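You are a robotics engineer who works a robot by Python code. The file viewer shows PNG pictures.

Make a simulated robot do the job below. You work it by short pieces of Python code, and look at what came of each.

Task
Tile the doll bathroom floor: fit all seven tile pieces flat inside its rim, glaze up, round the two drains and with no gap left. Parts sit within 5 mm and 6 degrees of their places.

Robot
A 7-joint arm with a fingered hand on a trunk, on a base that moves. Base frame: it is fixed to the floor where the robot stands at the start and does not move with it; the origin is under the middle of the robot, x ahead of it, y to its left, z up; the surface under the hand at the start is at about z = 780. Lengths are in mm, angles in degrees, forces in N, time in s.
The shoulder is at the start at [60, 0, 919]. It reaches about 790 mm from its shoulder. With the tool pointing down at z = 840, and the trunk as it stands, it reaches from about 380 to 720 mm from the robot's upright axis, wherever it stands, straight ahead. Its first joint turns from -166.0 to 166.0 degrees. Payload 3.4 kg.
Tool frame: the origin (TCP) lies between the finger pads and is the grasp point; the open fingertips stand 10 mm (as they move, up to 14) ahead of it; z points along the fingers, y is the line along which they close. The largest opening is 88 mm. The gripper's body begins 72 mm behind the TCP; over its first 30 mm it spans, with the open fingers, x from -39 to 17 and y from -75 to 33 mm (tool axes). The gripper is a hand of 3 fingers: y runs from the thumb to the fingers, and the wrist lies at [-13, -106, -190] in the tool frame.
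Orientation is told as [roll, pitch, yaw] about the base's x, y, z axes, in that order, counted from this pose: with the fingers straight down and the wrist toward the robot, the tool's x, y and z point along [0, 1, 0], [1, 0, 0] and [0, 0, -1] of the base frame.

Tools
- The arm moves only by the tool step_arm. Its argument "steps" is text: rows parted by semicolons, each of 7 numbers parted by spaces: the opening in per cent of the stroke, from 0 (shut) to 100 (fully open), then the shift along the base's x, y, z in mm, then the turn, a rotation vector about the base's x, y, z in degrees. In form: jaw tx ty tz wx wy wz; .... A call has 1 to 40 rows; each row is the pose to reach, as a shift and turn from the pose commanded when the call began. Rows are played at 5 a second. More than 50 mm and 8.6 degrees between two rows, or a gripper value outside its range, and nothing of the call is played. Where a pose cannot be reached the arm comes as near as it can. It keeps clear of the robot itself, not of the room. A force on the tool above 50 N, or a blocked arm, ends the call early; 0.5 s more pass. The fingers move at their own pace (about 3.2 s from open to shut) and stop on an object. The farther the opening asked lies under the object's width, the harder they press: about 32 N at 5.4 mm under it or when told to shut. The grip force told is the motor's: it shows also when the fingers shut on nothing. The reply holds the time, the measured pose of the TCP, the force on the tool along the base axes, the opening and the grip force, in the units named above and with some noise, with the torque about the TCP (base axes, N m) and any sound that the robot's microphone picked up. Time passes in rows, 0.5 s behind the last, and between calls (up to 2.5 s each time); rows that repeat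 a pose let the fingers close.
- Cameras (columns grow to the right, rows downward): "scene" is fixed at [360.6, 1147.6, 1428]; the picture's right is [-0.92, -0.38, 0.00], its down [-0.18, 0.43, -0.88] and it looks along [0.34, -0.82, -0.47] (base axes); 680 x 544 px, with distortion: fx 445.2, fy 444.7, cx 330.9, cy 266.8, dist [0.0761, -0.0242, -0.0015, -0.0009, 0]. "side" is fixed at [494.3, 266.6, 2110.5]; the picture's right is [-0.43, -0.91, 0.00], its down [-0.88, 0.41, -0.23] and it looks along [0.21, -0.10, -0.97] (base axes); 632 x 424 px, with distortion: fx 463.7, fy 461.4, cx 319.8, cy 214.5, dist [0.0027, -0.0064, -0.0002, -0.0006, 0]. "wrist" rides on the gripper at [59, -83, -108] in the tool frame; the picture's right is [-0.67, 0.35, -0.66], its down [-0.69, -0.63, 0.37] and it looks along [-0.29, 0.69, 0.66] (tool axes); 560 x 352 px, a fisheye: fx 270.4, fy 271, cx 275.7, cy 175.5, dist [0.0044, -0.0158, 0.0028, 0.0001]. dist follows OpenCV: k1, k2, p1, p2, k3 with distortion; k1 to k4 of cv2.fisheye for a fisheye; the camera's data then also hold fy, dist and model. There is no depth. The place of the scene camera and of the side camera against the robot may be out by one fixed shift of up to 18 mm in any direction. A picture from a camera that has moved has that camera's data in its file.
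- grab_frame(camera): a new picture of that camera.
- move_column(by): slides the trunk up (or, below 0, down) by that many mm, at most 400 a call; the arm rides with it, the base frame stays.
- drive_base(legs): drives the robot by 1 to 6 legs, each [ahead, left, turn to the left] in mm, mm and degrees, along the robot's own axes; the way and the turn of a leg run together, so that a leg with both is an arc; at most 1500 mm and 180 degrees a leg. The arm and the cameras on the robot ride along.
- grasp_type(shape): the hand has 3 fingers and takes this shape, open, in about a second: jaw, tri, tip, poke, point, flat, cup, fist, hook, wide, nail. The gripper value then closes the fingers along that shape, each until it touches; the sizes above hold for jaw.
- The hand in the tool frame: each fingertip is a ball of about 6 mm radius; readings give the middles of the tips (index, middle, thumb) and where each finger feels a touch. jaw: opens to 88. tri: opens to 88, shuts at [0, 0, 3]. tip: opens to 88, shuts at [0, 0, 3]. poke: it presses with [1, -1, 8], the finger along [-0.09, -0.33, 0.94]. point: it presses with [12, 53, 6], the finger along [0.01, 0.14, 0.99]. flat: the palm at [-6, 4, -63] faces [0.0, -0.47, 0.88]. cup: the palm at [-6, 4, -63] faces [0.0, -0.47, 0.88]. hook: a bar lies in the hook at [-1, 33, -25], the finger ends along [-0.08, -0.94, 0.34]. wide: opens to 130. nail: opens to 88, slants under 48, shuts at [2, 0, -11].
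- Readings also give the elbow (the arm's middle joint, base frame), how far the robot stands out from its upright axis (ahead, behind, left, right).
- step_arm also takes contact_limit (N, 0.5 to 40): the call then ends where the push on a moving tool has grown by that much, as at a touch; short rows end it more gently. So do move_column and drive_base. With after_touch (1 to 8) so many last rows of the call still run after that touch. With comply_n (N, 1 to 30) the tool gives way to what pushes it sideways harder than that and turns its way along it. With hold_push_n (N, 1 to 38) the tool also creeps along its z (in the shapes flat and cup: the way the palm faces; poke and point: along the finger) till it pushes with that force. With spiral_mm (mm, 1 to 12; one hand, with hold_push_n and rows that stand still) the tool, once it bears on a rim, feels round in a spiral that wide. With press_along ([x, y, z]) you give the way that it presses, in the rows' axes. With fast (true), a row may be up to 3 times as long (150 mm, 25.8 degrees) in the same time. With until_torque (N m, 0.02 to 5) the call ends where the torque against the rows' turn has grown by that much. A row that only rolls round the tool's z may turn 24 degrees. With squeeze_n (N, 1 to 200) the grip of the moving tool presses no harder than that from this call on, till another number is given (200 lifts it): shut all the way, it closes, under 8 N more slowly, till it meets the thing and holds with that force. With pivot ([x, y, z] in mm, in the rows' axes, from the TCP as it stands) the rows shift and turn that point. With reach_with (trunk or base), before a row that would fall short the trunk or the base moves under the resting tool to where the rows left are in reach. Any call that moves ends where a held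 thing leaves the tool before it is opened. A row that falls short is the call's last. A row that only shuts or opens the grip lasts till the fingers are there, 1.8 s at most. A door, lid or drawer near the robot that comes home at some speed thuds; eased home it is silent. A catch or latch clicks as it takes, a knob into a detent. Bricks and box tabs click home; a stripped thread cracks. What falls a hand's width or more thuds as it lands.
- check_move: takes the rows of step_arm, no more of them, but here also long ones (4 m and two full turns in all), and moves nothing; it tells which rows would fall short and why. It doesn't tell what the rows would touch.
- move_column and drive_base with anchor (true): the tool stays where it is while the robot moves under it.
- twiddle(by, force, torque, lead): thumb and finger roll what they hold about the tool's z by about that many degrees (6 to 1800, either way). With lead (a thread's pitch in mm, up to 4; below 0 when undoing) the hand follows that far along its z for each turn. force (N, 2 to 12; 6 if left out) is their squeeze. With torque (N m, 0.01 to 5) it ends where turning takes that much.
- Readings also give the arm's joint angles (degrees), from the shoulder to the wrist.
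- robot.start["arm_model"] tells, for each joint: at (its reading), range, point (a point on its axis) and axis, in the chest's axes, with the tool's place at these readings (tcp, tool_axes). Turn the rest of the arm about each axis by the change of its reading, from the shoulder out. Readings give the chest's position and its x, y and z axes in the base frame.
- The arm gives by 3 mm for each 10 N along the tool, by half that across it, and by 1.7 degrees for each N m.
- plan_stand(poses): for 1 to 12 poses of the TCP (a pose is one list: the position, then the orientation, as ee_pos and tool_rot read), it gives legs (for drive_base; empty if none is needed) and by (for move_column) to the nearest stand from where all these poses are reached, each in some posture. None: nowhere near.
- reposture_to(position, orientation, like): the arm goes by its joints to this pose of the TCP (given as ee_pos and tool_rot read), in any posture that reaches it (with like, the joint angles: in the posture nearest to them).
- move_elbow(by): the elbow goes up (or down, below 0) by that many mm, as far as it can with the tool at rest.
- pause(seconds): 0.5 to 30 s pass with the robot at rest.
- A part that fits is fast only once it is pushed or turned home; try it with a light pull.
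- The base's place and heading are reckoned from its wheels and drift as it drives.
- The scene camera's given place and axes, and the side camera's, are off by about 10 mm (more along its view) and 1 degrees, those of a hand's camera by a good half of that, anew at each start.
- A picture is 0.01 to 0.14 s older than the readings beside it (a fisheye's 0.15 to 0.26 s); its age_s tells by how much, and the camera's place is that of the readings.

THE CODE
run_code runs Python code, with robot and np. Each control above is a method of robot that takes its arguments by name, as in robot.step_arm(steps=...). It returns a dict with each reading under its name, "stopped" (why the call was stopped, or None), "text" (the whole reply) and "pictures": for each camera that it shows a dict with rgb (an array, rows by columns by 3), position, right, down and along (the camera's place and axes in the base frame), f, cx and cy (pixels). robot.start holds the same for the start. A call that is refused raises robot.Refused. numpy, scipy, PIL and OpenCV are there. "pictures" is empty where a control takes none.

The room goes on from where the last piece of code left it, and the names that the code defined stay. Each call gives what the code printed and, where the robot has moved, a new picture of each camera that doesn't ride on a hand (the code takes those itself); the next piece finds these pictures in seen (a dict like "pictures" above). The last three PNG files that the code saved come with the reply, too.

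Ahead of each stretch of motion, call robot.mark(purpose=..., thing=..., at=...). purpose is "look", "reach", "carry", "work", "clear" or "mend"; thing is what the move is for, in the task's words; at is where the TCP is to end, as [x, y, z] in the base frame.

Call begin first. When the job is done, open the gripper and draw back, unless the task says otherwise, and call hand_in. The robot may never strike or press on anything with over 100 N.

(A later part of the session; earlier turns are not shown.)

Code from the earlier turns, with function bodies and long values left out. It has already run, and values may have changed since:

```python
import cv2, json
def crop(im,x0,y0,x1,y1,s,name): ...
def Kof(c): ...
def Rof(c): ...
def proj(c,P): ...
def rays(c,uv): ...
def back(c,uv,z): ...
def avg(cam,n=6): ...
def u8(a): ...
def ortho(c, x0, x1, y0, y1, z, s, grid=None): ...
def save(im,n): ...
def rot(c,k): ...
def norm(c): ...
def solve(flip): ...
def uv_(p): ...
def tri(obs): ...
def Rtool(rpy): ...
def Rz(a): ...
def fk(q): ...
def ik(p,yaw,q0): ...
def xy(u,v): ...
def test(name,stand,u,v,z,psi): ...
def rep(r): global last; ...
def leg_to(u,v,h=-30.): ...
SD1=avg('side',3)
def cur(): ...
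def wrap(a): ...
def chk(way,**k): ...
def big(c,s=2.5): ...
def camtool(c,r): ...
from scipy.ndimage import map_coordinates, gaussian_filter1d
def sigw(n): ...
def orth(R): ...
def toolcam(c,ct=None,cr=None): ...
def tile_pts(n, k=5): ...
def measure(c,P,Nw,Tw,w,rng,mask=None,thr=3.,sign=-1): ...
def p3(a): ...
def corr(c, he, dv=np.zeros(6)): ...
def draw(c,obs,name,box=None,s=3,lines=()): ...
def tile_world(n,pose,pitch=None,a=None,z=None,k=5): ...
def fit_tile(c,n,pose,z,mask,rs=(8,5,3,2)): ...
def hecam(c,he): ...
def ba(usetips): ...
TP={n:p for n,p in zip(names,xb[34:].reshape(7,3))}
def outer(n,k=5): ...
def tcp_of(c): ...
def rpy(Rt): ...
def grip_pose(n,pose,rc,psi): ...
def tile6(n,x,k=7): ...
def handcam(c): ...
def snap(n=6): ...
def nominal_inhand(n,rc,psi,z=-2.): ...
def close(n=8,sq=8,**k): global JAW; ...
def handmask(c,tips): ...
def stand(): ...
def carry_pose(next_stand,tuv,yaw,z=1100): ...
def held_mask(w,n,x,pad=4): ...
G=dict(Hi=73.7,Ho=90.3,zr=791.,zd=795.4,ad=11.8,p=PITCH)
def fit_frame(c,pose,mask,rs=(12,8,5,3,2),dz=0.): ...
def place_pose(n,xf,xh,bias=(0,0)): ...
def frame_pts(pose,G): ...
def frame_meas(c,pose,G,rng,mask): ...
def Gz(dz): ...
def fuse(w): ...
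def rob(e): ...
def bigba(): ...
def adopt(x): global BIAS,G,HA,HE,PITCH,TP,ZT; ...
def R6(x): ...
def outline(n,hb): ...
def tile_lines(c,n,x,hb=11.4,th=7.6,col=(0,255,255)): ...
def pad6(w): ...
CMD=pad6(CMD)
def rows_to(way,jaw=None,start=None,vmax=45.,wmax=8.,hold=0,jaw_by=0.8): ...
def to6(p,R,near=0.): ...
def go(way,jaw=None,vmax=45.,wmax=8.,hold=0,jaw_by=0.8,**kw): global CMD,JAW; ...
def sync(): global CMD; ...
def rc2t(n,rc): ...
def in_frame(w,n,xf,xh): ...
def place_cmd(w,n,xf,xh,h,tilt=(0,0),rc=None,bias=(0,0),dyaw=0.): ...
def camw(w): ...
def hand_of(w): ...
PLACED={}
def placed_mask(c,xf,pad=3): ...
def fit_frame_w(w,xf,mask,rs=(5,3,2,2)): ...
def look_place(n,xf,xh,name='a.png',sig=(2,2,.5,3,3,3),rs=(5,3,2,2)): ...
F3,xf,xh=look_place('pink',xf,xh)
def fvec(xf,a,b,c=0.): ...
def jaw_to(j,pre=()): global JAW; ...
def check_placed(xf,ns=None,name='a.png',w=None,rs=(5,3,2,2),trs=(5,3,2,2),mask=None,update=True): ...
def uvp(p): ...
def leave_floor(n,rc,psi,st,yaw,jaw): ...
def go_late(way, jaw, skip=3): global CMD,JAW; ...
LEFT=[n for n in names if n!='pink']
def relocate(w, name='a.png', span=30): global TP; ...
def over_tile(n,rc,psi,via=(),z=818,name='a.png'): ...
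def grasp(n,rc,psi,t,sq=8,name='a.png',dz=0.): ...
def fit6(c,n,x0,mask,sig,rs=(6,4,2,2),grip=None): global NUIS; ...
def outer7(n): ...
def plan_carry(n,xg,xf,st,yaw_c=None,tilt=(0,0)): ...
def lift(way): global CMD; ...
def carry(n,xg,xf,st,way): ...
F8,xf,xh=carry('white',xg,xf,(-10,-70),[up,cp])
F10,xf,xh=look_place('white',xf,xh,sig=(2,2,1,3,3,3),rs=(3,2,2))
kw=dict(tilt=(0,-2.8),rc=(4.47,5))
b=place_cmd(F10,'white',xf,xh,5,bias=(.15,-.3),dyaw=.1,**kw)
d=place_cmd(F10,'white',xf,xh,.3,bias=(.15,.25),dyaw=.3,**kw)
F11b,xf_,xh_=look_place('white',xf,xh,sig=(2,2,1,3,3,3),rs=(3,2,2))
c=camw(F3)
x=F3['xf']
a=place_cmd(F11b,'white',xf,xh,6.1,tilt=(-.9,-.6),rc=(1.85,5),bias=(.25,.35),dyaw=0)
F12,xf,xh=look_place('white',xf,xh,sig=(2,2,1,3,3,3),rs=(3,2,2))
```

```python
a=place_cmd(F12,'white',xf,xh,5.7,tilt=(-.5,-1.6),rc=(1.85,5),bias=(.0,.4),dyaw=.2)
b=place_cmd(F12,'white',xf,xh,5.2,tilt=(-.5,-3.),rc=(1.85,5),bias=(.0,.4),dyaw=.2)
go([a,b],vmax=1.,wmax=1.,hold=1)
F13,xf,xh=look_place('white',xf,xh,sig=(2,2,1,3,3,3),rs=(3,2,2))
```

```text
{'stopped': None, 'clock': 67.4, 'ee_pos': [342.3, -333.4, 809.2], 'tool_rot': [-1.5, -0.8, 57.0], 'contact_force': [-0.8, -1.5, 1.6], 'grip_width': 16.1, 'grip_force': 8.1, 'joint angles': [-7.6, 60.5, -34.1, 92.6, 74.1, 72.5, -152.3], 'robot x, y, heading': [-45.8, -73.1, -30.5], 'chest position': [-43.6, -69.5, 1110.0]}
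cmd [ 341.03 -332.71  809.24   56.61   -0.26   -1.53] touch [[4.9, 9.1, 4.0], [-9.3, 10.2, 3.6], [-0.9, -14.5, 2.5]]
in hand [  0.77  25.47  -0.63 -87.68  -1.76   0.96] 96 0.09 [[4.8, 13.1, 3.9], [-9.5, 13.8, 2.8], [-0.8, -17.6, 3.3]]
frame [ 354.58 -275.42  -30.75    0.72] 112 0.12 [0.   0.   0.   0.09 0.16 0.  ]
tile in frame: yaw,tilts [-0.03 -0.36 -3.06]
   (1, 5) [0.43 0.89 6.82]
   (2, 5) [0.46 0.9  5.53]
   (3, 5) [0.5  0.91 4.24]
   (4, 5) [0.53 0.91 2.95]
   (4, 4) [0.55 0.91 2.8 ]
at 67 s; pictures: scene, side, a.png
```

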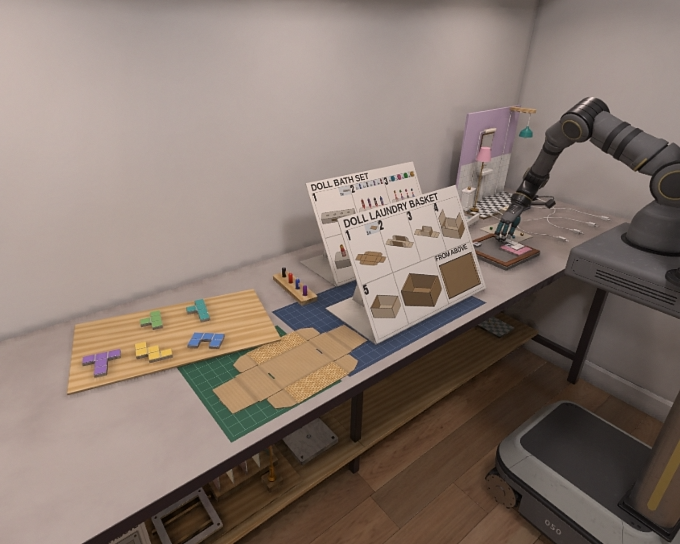

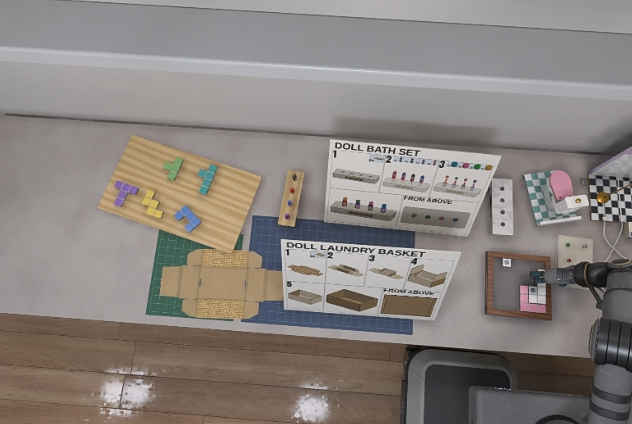

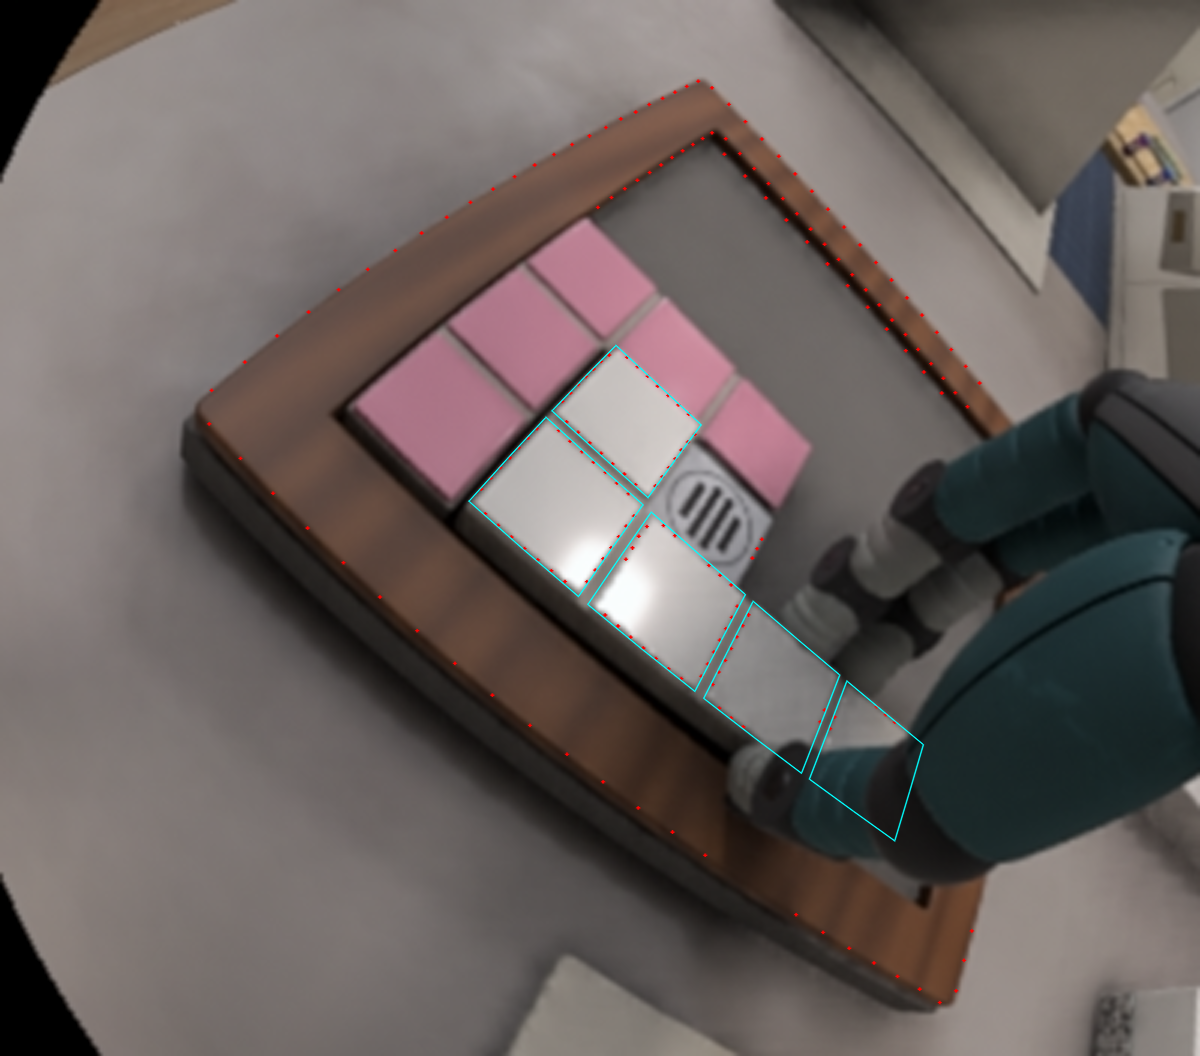

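```python
robot.mark(purpose='clear',thing='white tile piece',at=[341,-333,840])
jaw_to(35,pre=(22,27))
PLACED['white']=np.zeros(3); ZTOP=7.3
F14,xf=check_placed(xf,trs=(4,3,2,2))
crop(u8(F14['rgb']),100,90,310,280,6,'b.png')
```

```text
{'stopped': None, 'clock': 68.9, 'ee_pos': [342.7, -333.2, 809.1], 'tool_rot': [-1.5, -0.7, 56.9], 'contact_force': [0.2, 0.9, 1.0], 'grip_width': 32.1, 'grip_force': 0.1, 'joint angles': [-7.6, 60.5, -34.1, 92.6, 74.1, 72.5, -152.3], 'robot x, y, heading': [-45.7, -73.1, -30.5], 'chest position': [-43.4, -69.4, 1110.0]}
[[5.3, 22.2, 4.1], [-10.3, 22.7, 4.2], [-0.9, -25.3, 3.2]] [None, None, [2.8, -27.8, 9.7]]
frame [ 354.91 -275.77  -30.98    0.9 ] 118 0.1
   pink free [0.33 0.8  6.81] yaw 0.27 tilt [ 0.66 -0.05] 140 0.13
   pink flat [0.34 0.4  7.3 ] yaw 0.46 tilt [ 0. -0.] 140 0.15
   white free [0.84 0.72 7.86] yaw 2.22 tilt [-0.28 -0.35] 123 0.11
   white flat [1.03 1.   7.3 ] yaw 2.48 tilt [-0. -0.] 123 0.15
at 69 s; pictures: scene, side, a.png, b.png
```

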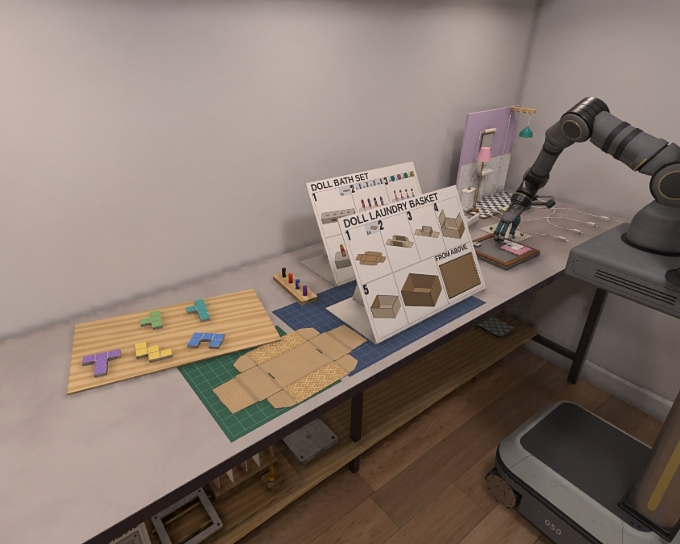

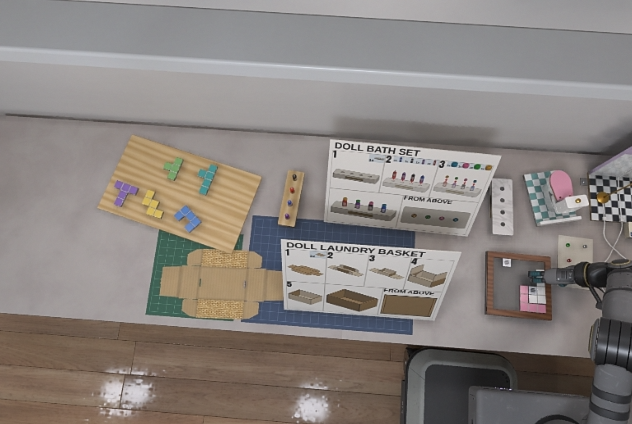

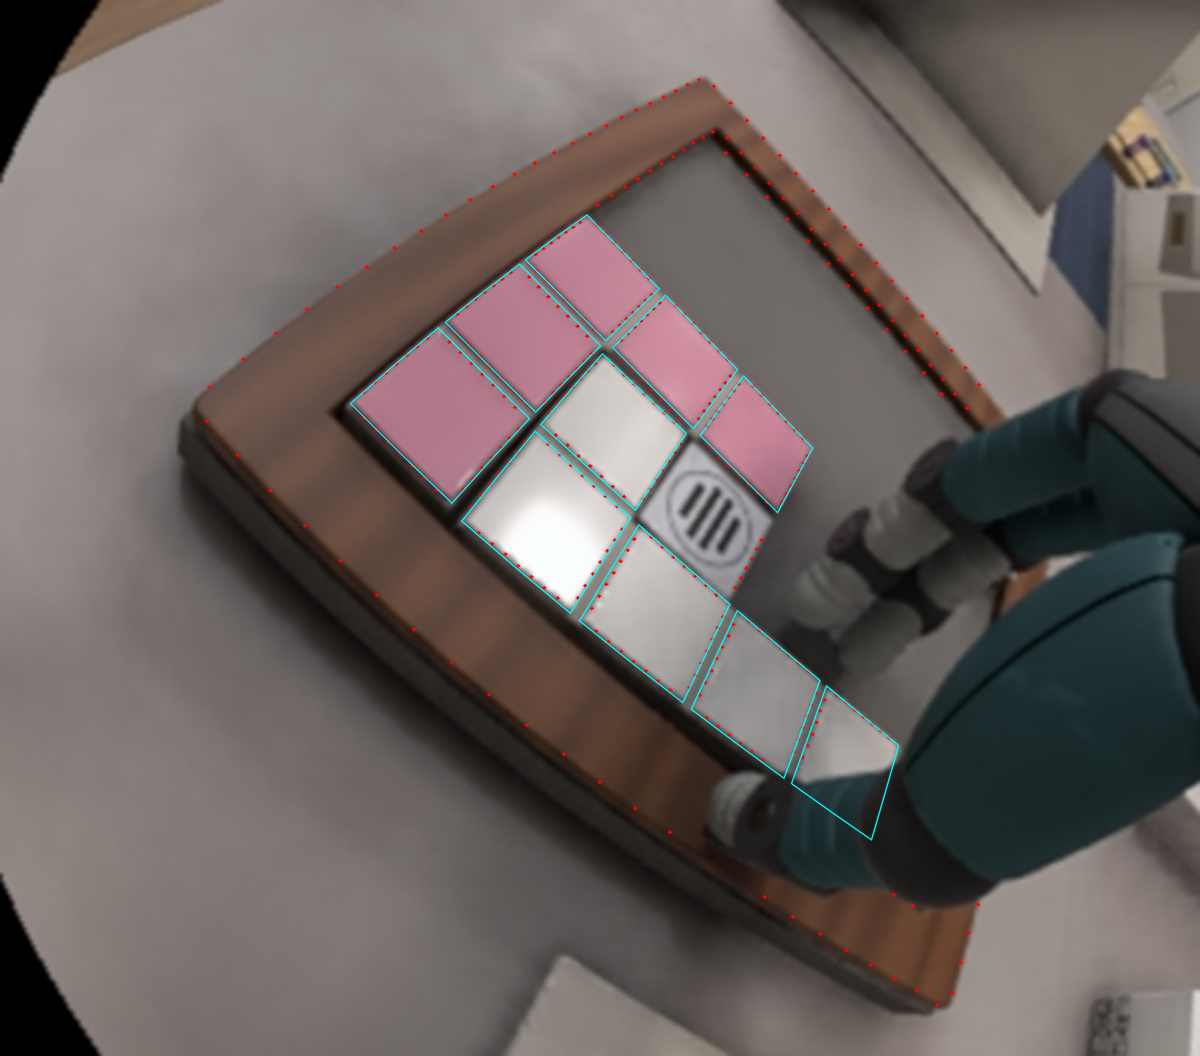

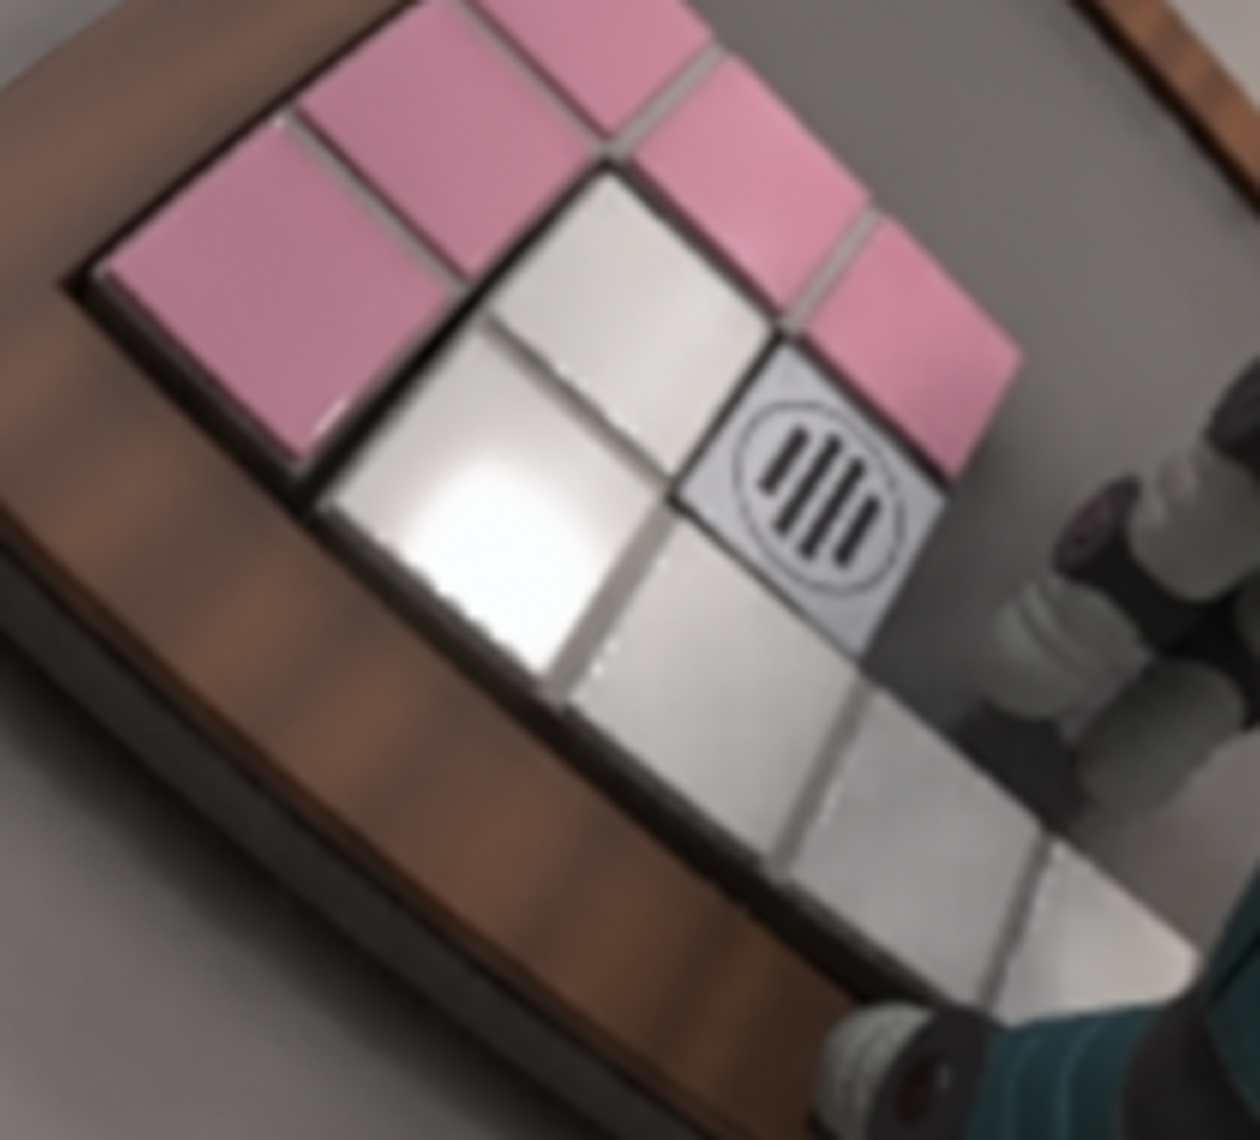

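```python
robot.mark(purpose='work',thing='white tile piece',at=(CMD+fvec(xf,-1.8,-8.7,-.6))[:3].round().tolist())
go([CMD+fvec(xf,0,-5.8,-.2),CMD+fvec(xf,-1.8,-8.7,-.6)],vmax=2.5,hold=1)
F15,xf=check_placed(xf,trs=(4,3,2,2)); print(last['fingertips'])
```

```text
{'stopped': None, 'clock': 70.5, 'ee_pos': [335.3, -340.1, 809.6], 'tool_rot': [-1.5, -0.7, 56.9], 'contact_force': [0.0, 0.3, 0.4], 'grip_width': 31.0, 'grip_force': 0.1, 'joint angles': [-6.5, 60.7, -34.2, 92.5, 73.6, 73.0, -153.1], 'robot x, y, heading': [-45.7, -73.1, -30.5], 'chest position': [-43.4, -69.4, 1110.0]}
cmd [ 335.01 -339.24  808.64   56.61   -0.26   -1.53] touch None
frame [ 353.95 -276.56  -30.94    1.47] 113 0.09
   pink free [0.36 0.72 6.99] yaw 0.31 tilt [0.72 0.11] 140 0.16
   pink flat [0.36 0.38 7.3 ] yaw 0.44 tilt [ 0. -0.] 140 0.22
   white free [ 0.41 -0.42  7.99] yaw 0.82 tilt [-0.43 -0.25] 118 0.12
   white flat [ 0.64 -0.01  7.3 ] yaw 1.07 tilt [-0. -0.] 119 0.13
[[4.7, 20.7, 4.3], [-10.3, 22.7, 4.2], [-0.3, -23.1, 1.5]]
at 70 s; pictures: scene, side, a.png
```

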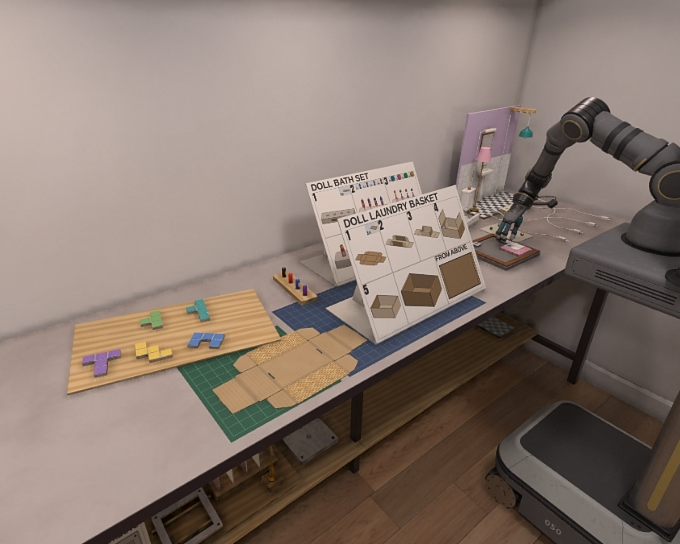

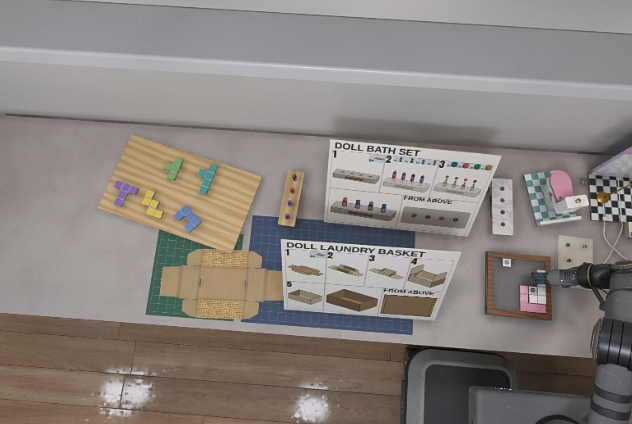

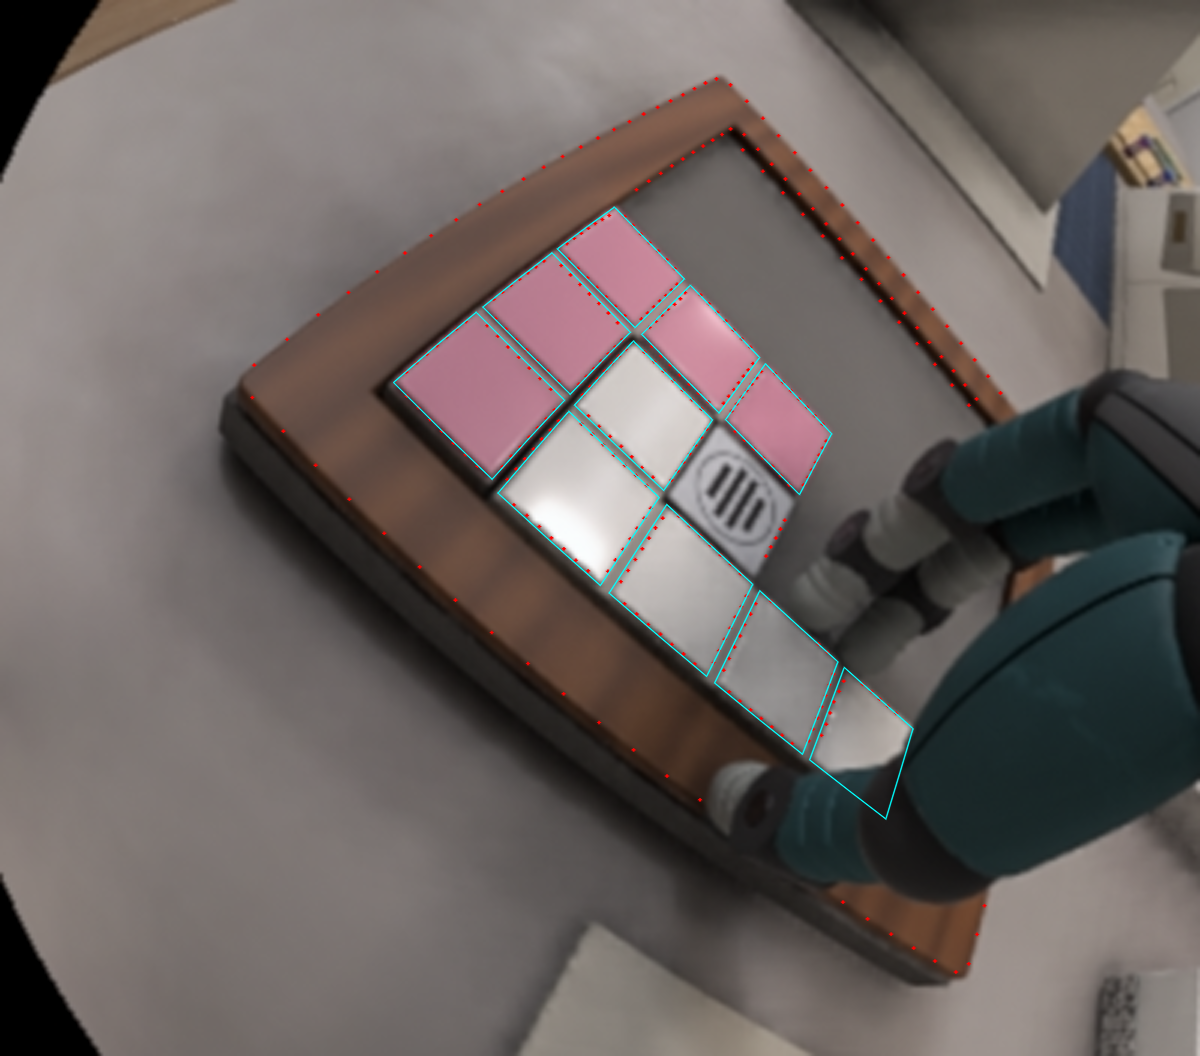

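```python
LEFT.remove('white')
go([CMD+fvec(xf,-1.5,-1.6,0)],vmax=2.5)
g,up,cp=leave_floor('purple',(1.2,4),-90,(140,1090),-50,44)
up+=fvec(xf,0,4,0)
robot.mark(purpose='clear',thing='white tile piece',at=cp[:3].round().tolist())
go_late([up,cp],44)
F16,xf16=check_placed(xf,update=False,name='b.png',trs=(3,2,2))
if last['stopped'] is None:
    robot.mark(purpose='reach',thing='purple tile piece',at=[round(g[0]),round(g[1]),797])
    rep(robot.drive_base(legs=[leg_to(140,1090)])); sync()
    B4=snap(); relocate(B4)
    g=grip_pose('purple',TP['purple'],(1.2,4),-90); print(g)
    chk([(g[0],g[1],830,g[2]),(g[0],g[1],796,g[2])])
```

```text
{'stopped': None, 'clock': 71.1, 'ee_pos': [333.1, -338.6, 809.0], 'tool_rot': [-1.7, -0.8, 56.9], 'contact_force': [0.6, 1.1, 0.2], 'grip_width': 30.6, 'grip_force': 0.1, 'joint angles': [-6.4, 60.6, -34.2, 92.7, 73.6, 73.0, -153.4], 'robot x, y, heading': [-45.7, -73.1, -30.5], 'chest position': [-43.4, -69.4, 1110.0]}
cmd [ 332.9  -339.84  808.64   56.61   -0.26   -1.53] touch [[4.6, 16.0, 6.2], [-10.9, 17.8, 5.1], None]
grip [1079.7  645.9 -136.1] [ 612. 1099.] carry [ 368. -301. 1100.  -50.] [469. -77.]
{'stopped': None, 'clock': 75.1, 'ee_pos': [368.5, -301.3, 1099.6], 'tool_rot': [0.0, -0.1, -49.7], 'contact_force': [-0.7, 0.0, -0.2], 'grip_width': 37.6, 'grip_force': 0.0, 'joint angles': [-30.4, -6.2, -23.4, 117.2, -29.7, 37.8, 44.5], 'robot x, y, heading': [-45.7, -73.1, -30.5], 'chest position': [-43.8, -69.0, 1109.8]}
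frame [ 356.07 -274.2   -32.     -1.92] 175 0.06
   pink free [ 0.74  2.44 16.16] yaw 1.02 tilt [-0.35 -4.08] 135 0.2
   pink flat [0.66 0.61 7.3 ] yaw 0.13 tilt [-0.  0.] 135 0.28
   white free [ 0.51 -0.11  9.62] yaw 0.42 tilt [-6.02 -0.04] 140 0.07
   white flat [ 0.67 -0.88  7.3 ] yaw 0.28 tilt [-0. -0.] 140 0.22
{'stopped': None, 'clock': 81.2, 'ee_pos': [1073.4, 633.7, 1100.2], 'tool_rot': [-0.1, -0.2, -50.5], 'contact_force': [0.1, -0.3, -0.2], 'grip_width': 37.6, 'grip_force': 0.2, 'joint angles': [-30.5, -6.3, -23.5, 117.2, -29.6, 37.9, 44.3], 'robot x, y, heading': [662.7, 868.3, -31.0], 'chest position': [665.1, 871.1, 1108.5]}
coarse [ 75.7  -6.   -3.    0.  222. ]
green [-7.1 -3.4  0.3] 80 0.32
purple [-7.3 -3.3  0. ] 100 0.16
yellow [-7.  -3.6  0.1] 100 0.4
blue [-6.6 -2.8 -0. ] 85 0.5
[1072.55856629  642.57188188 -136.07439939]
15 rows: every row is in reach
fingertips at the last pose, as now bent (base frame): [[1059.0, 621.0, 793.0], [1048.0, 632.0, 793.0], [1092.0, 660.0, 794.0]]
at 81 s; pictures: scene, side, b.png, a.png
```

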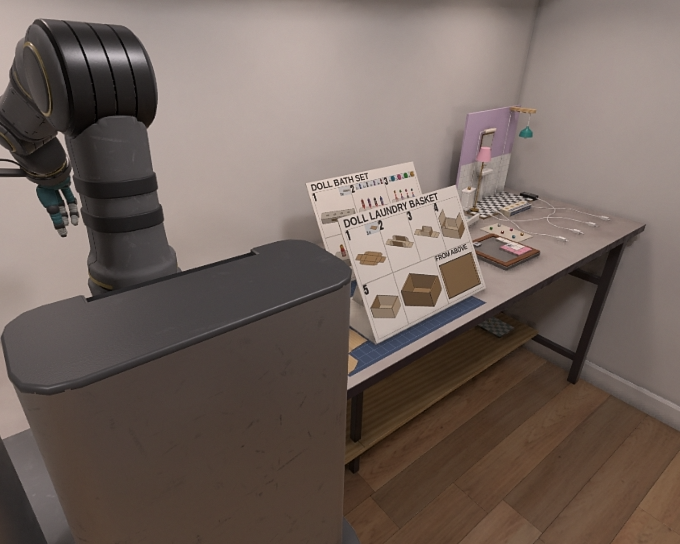

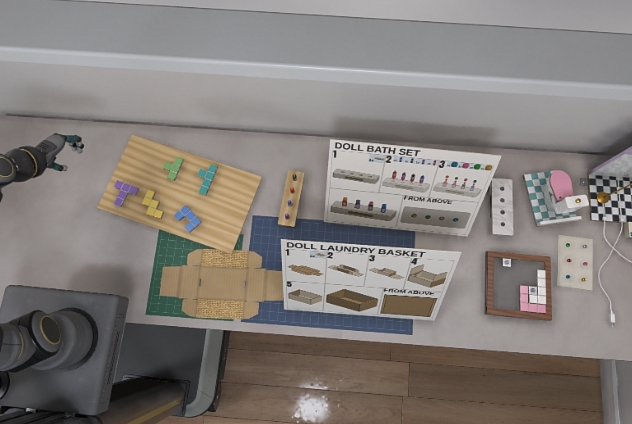

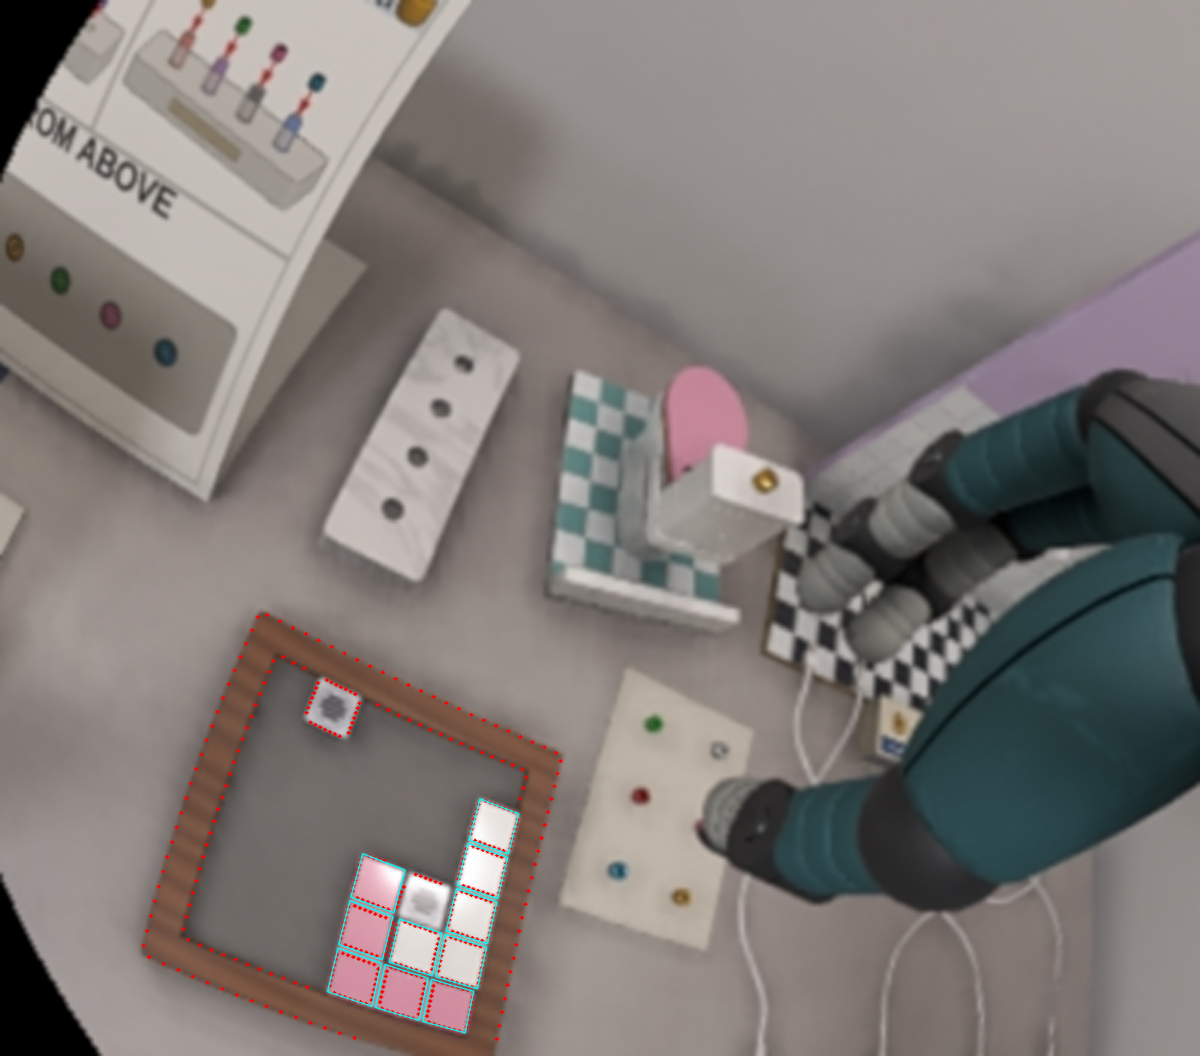

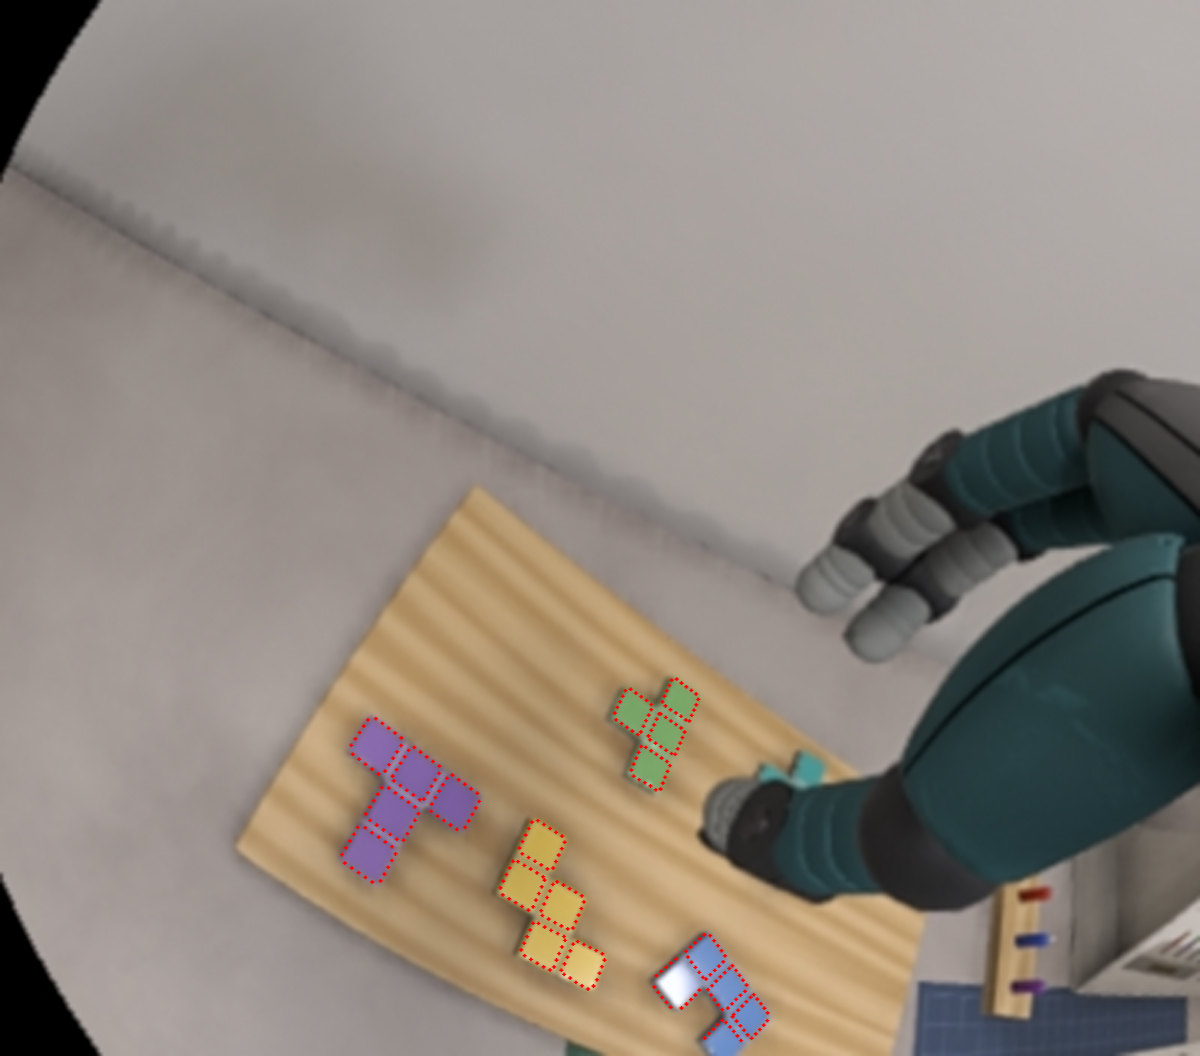

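```python
def side_shift(box,ref=None):
    x0,y0,x1,y1=box; a=(ref or SD1)['rgb'][y0:y1,x0:x1].mean(2).astype(np.float32); b=avg('side',4)['rgb'][y0:y1,x0:x1].mean(2).astype(np.float32)
    mk=np.ones(a.shape,np.uint8); mk[12:66,12:64]=0
    _,Wm=cv2.findTransformECC(a,b,np.eye(2,3,dtype=np.float32),cv2.MOTION_EUCLIDEAN,(3,100,1e-6),mk,1); return np.degrees(np.arcsin(Wm[1,0])).round(2),(Wm@[38,38,1]-38).round(2)
print('frame shift in side picture (deg, px)',side_shift((481,246,556,325)))
def grasp(n,rc,psi,t,sq=8,name='a.png',dz=0.):
    t=t.copy(); t[2]+=dz; a=t.copy(); a[2]+=10
    go([a,t],vmax=5,contact_limit=6.)
    w=snap(3); x0=nominal_inhand(n,rc,psi,0.)+[-2.4,1.1,0,0,0,0]
    x,m,e,sd=fit6(handcam(w),n,x0,w['mask'],np.array([9,9,9,9,.2,.2])); print('before closing',(x-x0).round(2),len(m),round(e,2))
    if x[2]<-2.3 or last['contact_force'][2]>7 or np.abs(x-x0)[:2].max()>3 or (last.get('touch') is None and x[2]<-1): draw(w,m,name); print('NOT CLOSED'); return None
    close(2,sq); w=snap()
    x,m,e,sd=fit6(handcam(w),n,x,w['mask'],np.array([9,9,9,9,3,3])); print('held',x.round(2),(x-x0).round(2),len(m),round(e,2)); draw(w,m,name,lines=tile_lines(handcam(w),n,x,th=0)); return x
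B5,t=over_tile('purple',(1.2,4),-90,name='b.png')
if last['stopped'] is None and np.abs(t-CMD)[:2].max()<6:
    xg=grasp('purple',(1.2,4),-90,t)
```

```text
frame shift in side picture (deg, px) (np.float32(-0.9), array([1.65, 0.17]))
{'stopped': None, 'clock': 84.2, 'ee_pos': [1070.3, 641.6, 818.4], 'tool_rot': [-0.2, -0.4, -136.1], 'contact_force': [-0.7, -0.1, -0.8], 'grip_width': 38.0, 'grip_force': 0.1, 'joint angles': [-29.2, 54.4, -16.8, 91.5, -20.7, 58.1, 136.2], 'robot x, y, heading': [662.6, 868.1, -31.0], 'chest position': [666.7, 870.6, 1107.1]}
cmd [1070.07  641.7   818.   -136.07    0.      0.  ] touch None
tile [1084.49  632.07  794.5   -46.84   -0.02    0.05] [ 1.88 -0.06 -2.45 -0.77 -0.02  0.05] 117 0.12
step [  1.13  -0.86 -23.19  -0.77   0.09  -0.38]
{'stopped': None, 'clock': 85.9, 'ee_pos': [1071.4, 639.7, 796.0], 'tool_rot': [0.2, 0.0, -136.6], 'contact_force': [-0.7, 0.3, 2.5], 'grip_width': 38.0, 'grip_force': 0.1, 'joint angles': [-28.5, 58.1, -16.6, 89.5, -20.0, 56.3, 137.1], 'robot x, y, heading': [662.6, 868.1, -31.0], 'chest position': [666.4, 870.8, 1107.2]}
cmd [1071.2   640.84  794.81 -136.84    0.09   -0.38] touch [[7.9, 25.8, 9.8], None, None]
before closing [-2.61 -0.48 -0.27  0.68 -0.07 -0.39] 118 0.14
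{'stopped': None, 'clock': 87.7, 'ee_pos': [1071.6, 639.3, 795.7], 'tool_rot': [0.2, 0.0, -136.6], 'contact_force': [-0.1, -0.6, 2.4], 'grip_width': 20.1, 'grip_force': 8.2, 'joint angles': [-28.5, 58.1, -16.6, 89.4, -20.0, 56.2, 137.1], 'robot x, y, heading': [662.6, 868.1, -31.0], 'chest position': [666.5, 870.7, 1107.1]}
[[4.1, 15.3, 3.8], [-9.4, 15.9, 2.8], [0.0, -16.1, 2.6]] [[6.6, 11.9, 5.1], [-9.7, 11.9, 3.7], [1.5, -12.8, 3.0]]
held [-1.58 15.07 -0.23 92.08 -0.27 -0.42] [ 0.82 -0.52 -0.23  2.08 -0.27 -0.42] 101 0.08
at 88 s; pictures: scene, side, b.png, a.png
```

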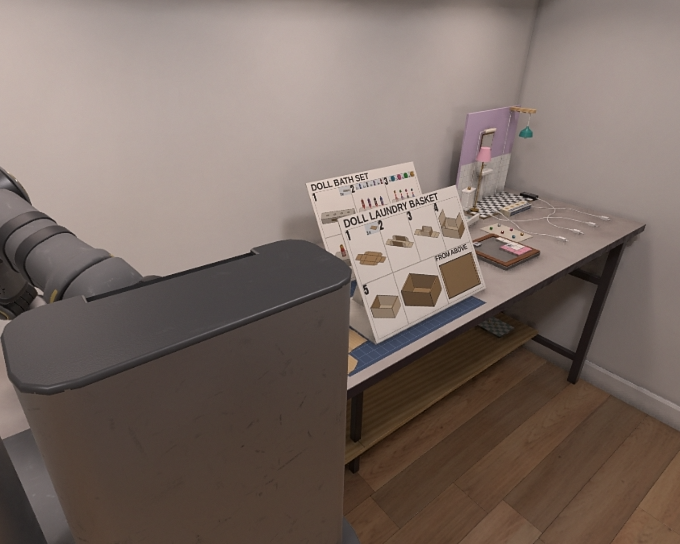

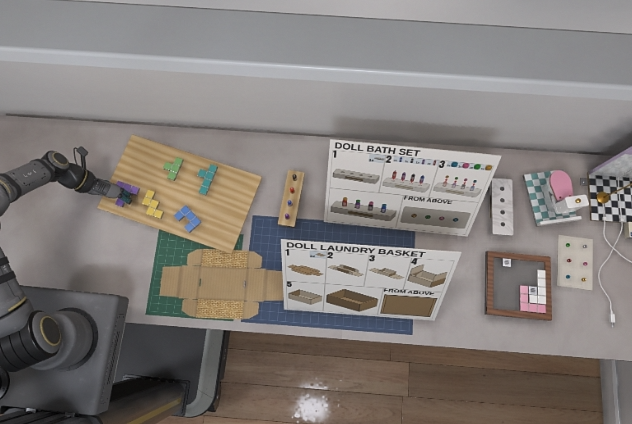

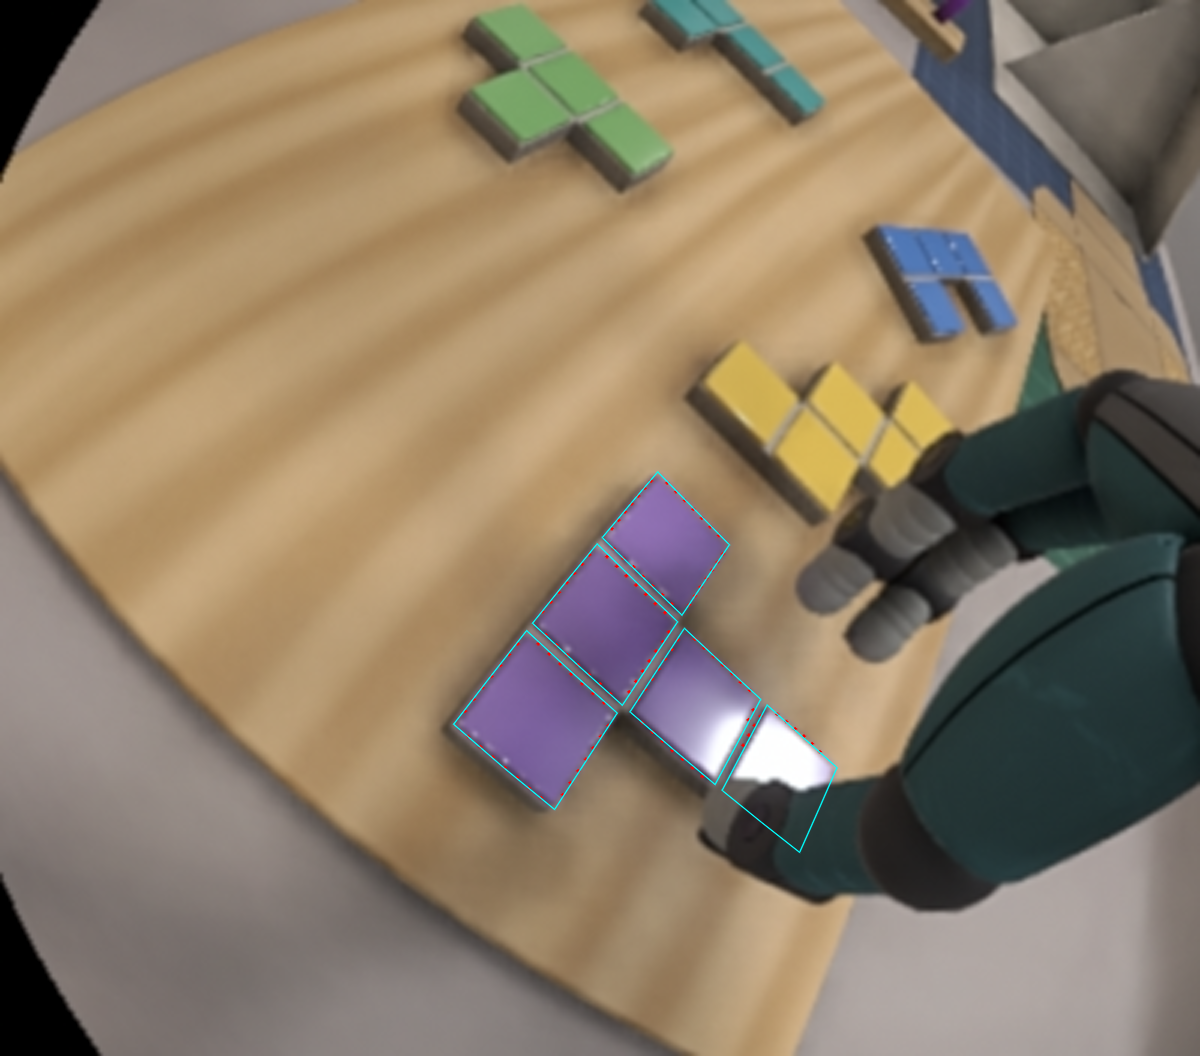

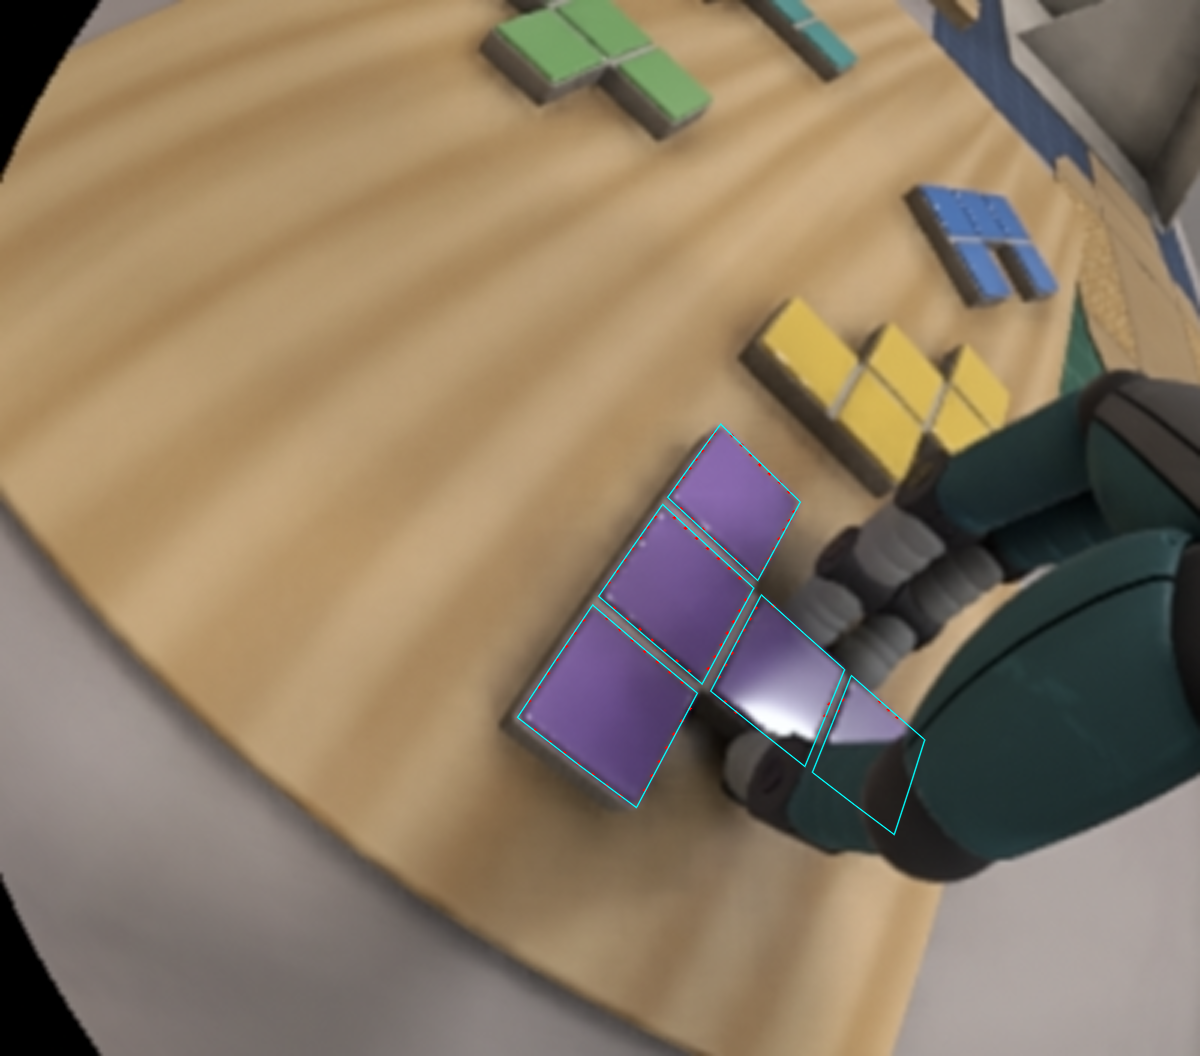

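```python
s=avg('side',4); crop(u8(128+2*(s['rgb']*SD1['rgb'][230:340,470:600].mean()/s['rgb'][230:340,470:600].mean()-SD1['rgb'])),470,230,600,340,6,'b.png')
up,cp=plan_carry('purple',xg,xf,(-10,0),tilt=(0,7))
robot.mark(purpose='carry',thing='purple tile piece',at=[362,-322,812])
F17,xf,xh=carry('purple',xg,xf+[-7,-3,0,0],(-10,0),[up,cp])
```

```text
place [ 361.2 -324.3 -123. ] [ 475. -100.] carry [1032.  539. 1100. -123.] [625. 983.]
16 rows: every row is in reach
fingertips at the last pose, as now bent (base frame): [[1029.0, 523.0, 802.0], [1016.0, 530.0, 804.0], [1041.0, 552.0, 803.0]]
{'stopped': None, 'clock': 90.4, 'ee_pos': [1032.9, 538.0, 1098.6], 'tool_rot': [0.0, 0.0, -123.0], 'contact_force': [0.6, -0.5, -0.2], 'grip_width': 20.0, 'grip_force': 8.6, 'joint angles': [-22.5, 18.8, -25.8, 89.7, -30.0, 75.3, 98.2], 'robot x, y, heading': [662.6, 868.1, -31.0], 'chest position': [666.4, 870.4, 1107.1]}
held [-2.37 15.49  0.43 92.23 -0.26 -0.01] 97 0.15
{'stopped': None, 'clock': 96.0, 'ee_pos': [383.0, -312.5, 1098.4], 'tool_rot': [0.1, -0.1, -121.4], 'contact_force': [0.1, -1.2, 0.4], 'grip_width': 20.0, 'grip_force': 7.7, 'joint angles': [-22.5, 18.9, -25.8, 89.7, -30.0, 75.2, 98.4], 'robot x, y, heading': [5.9, 4.7, -29.4], 'chest position': [4.7, 8.1, 1109.3]}
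in hand [-2.37 14.67 -0.29 92.15 -1.69 -0.36] 101 0.07 [[4.1, 15.3, 3.8], [-8.7, 15.6, 3.0], [-1.3, -15.7, 1.6]]
frame [ 343.3  -278.76  -31.34   -0.62] 139 0.1 [0.   0.   0.   0.01 0.03 0.  ]
tile in frame: yaw,tilts [ 2.11 -0.44  1.64]
   (0, 3) [ 19.44  30.56 295.3 ]
   (0, 4) [ 20.33  30.58 295.46]
   (0, 5) [ 21.23  30.6  295.62]
   (1, 4) [ 20.36  29.69 296.16]
   (2, 4) [ 20.39  28.8  296.85]
at 96 s; pictures: scene, side, b.png, a.png
```

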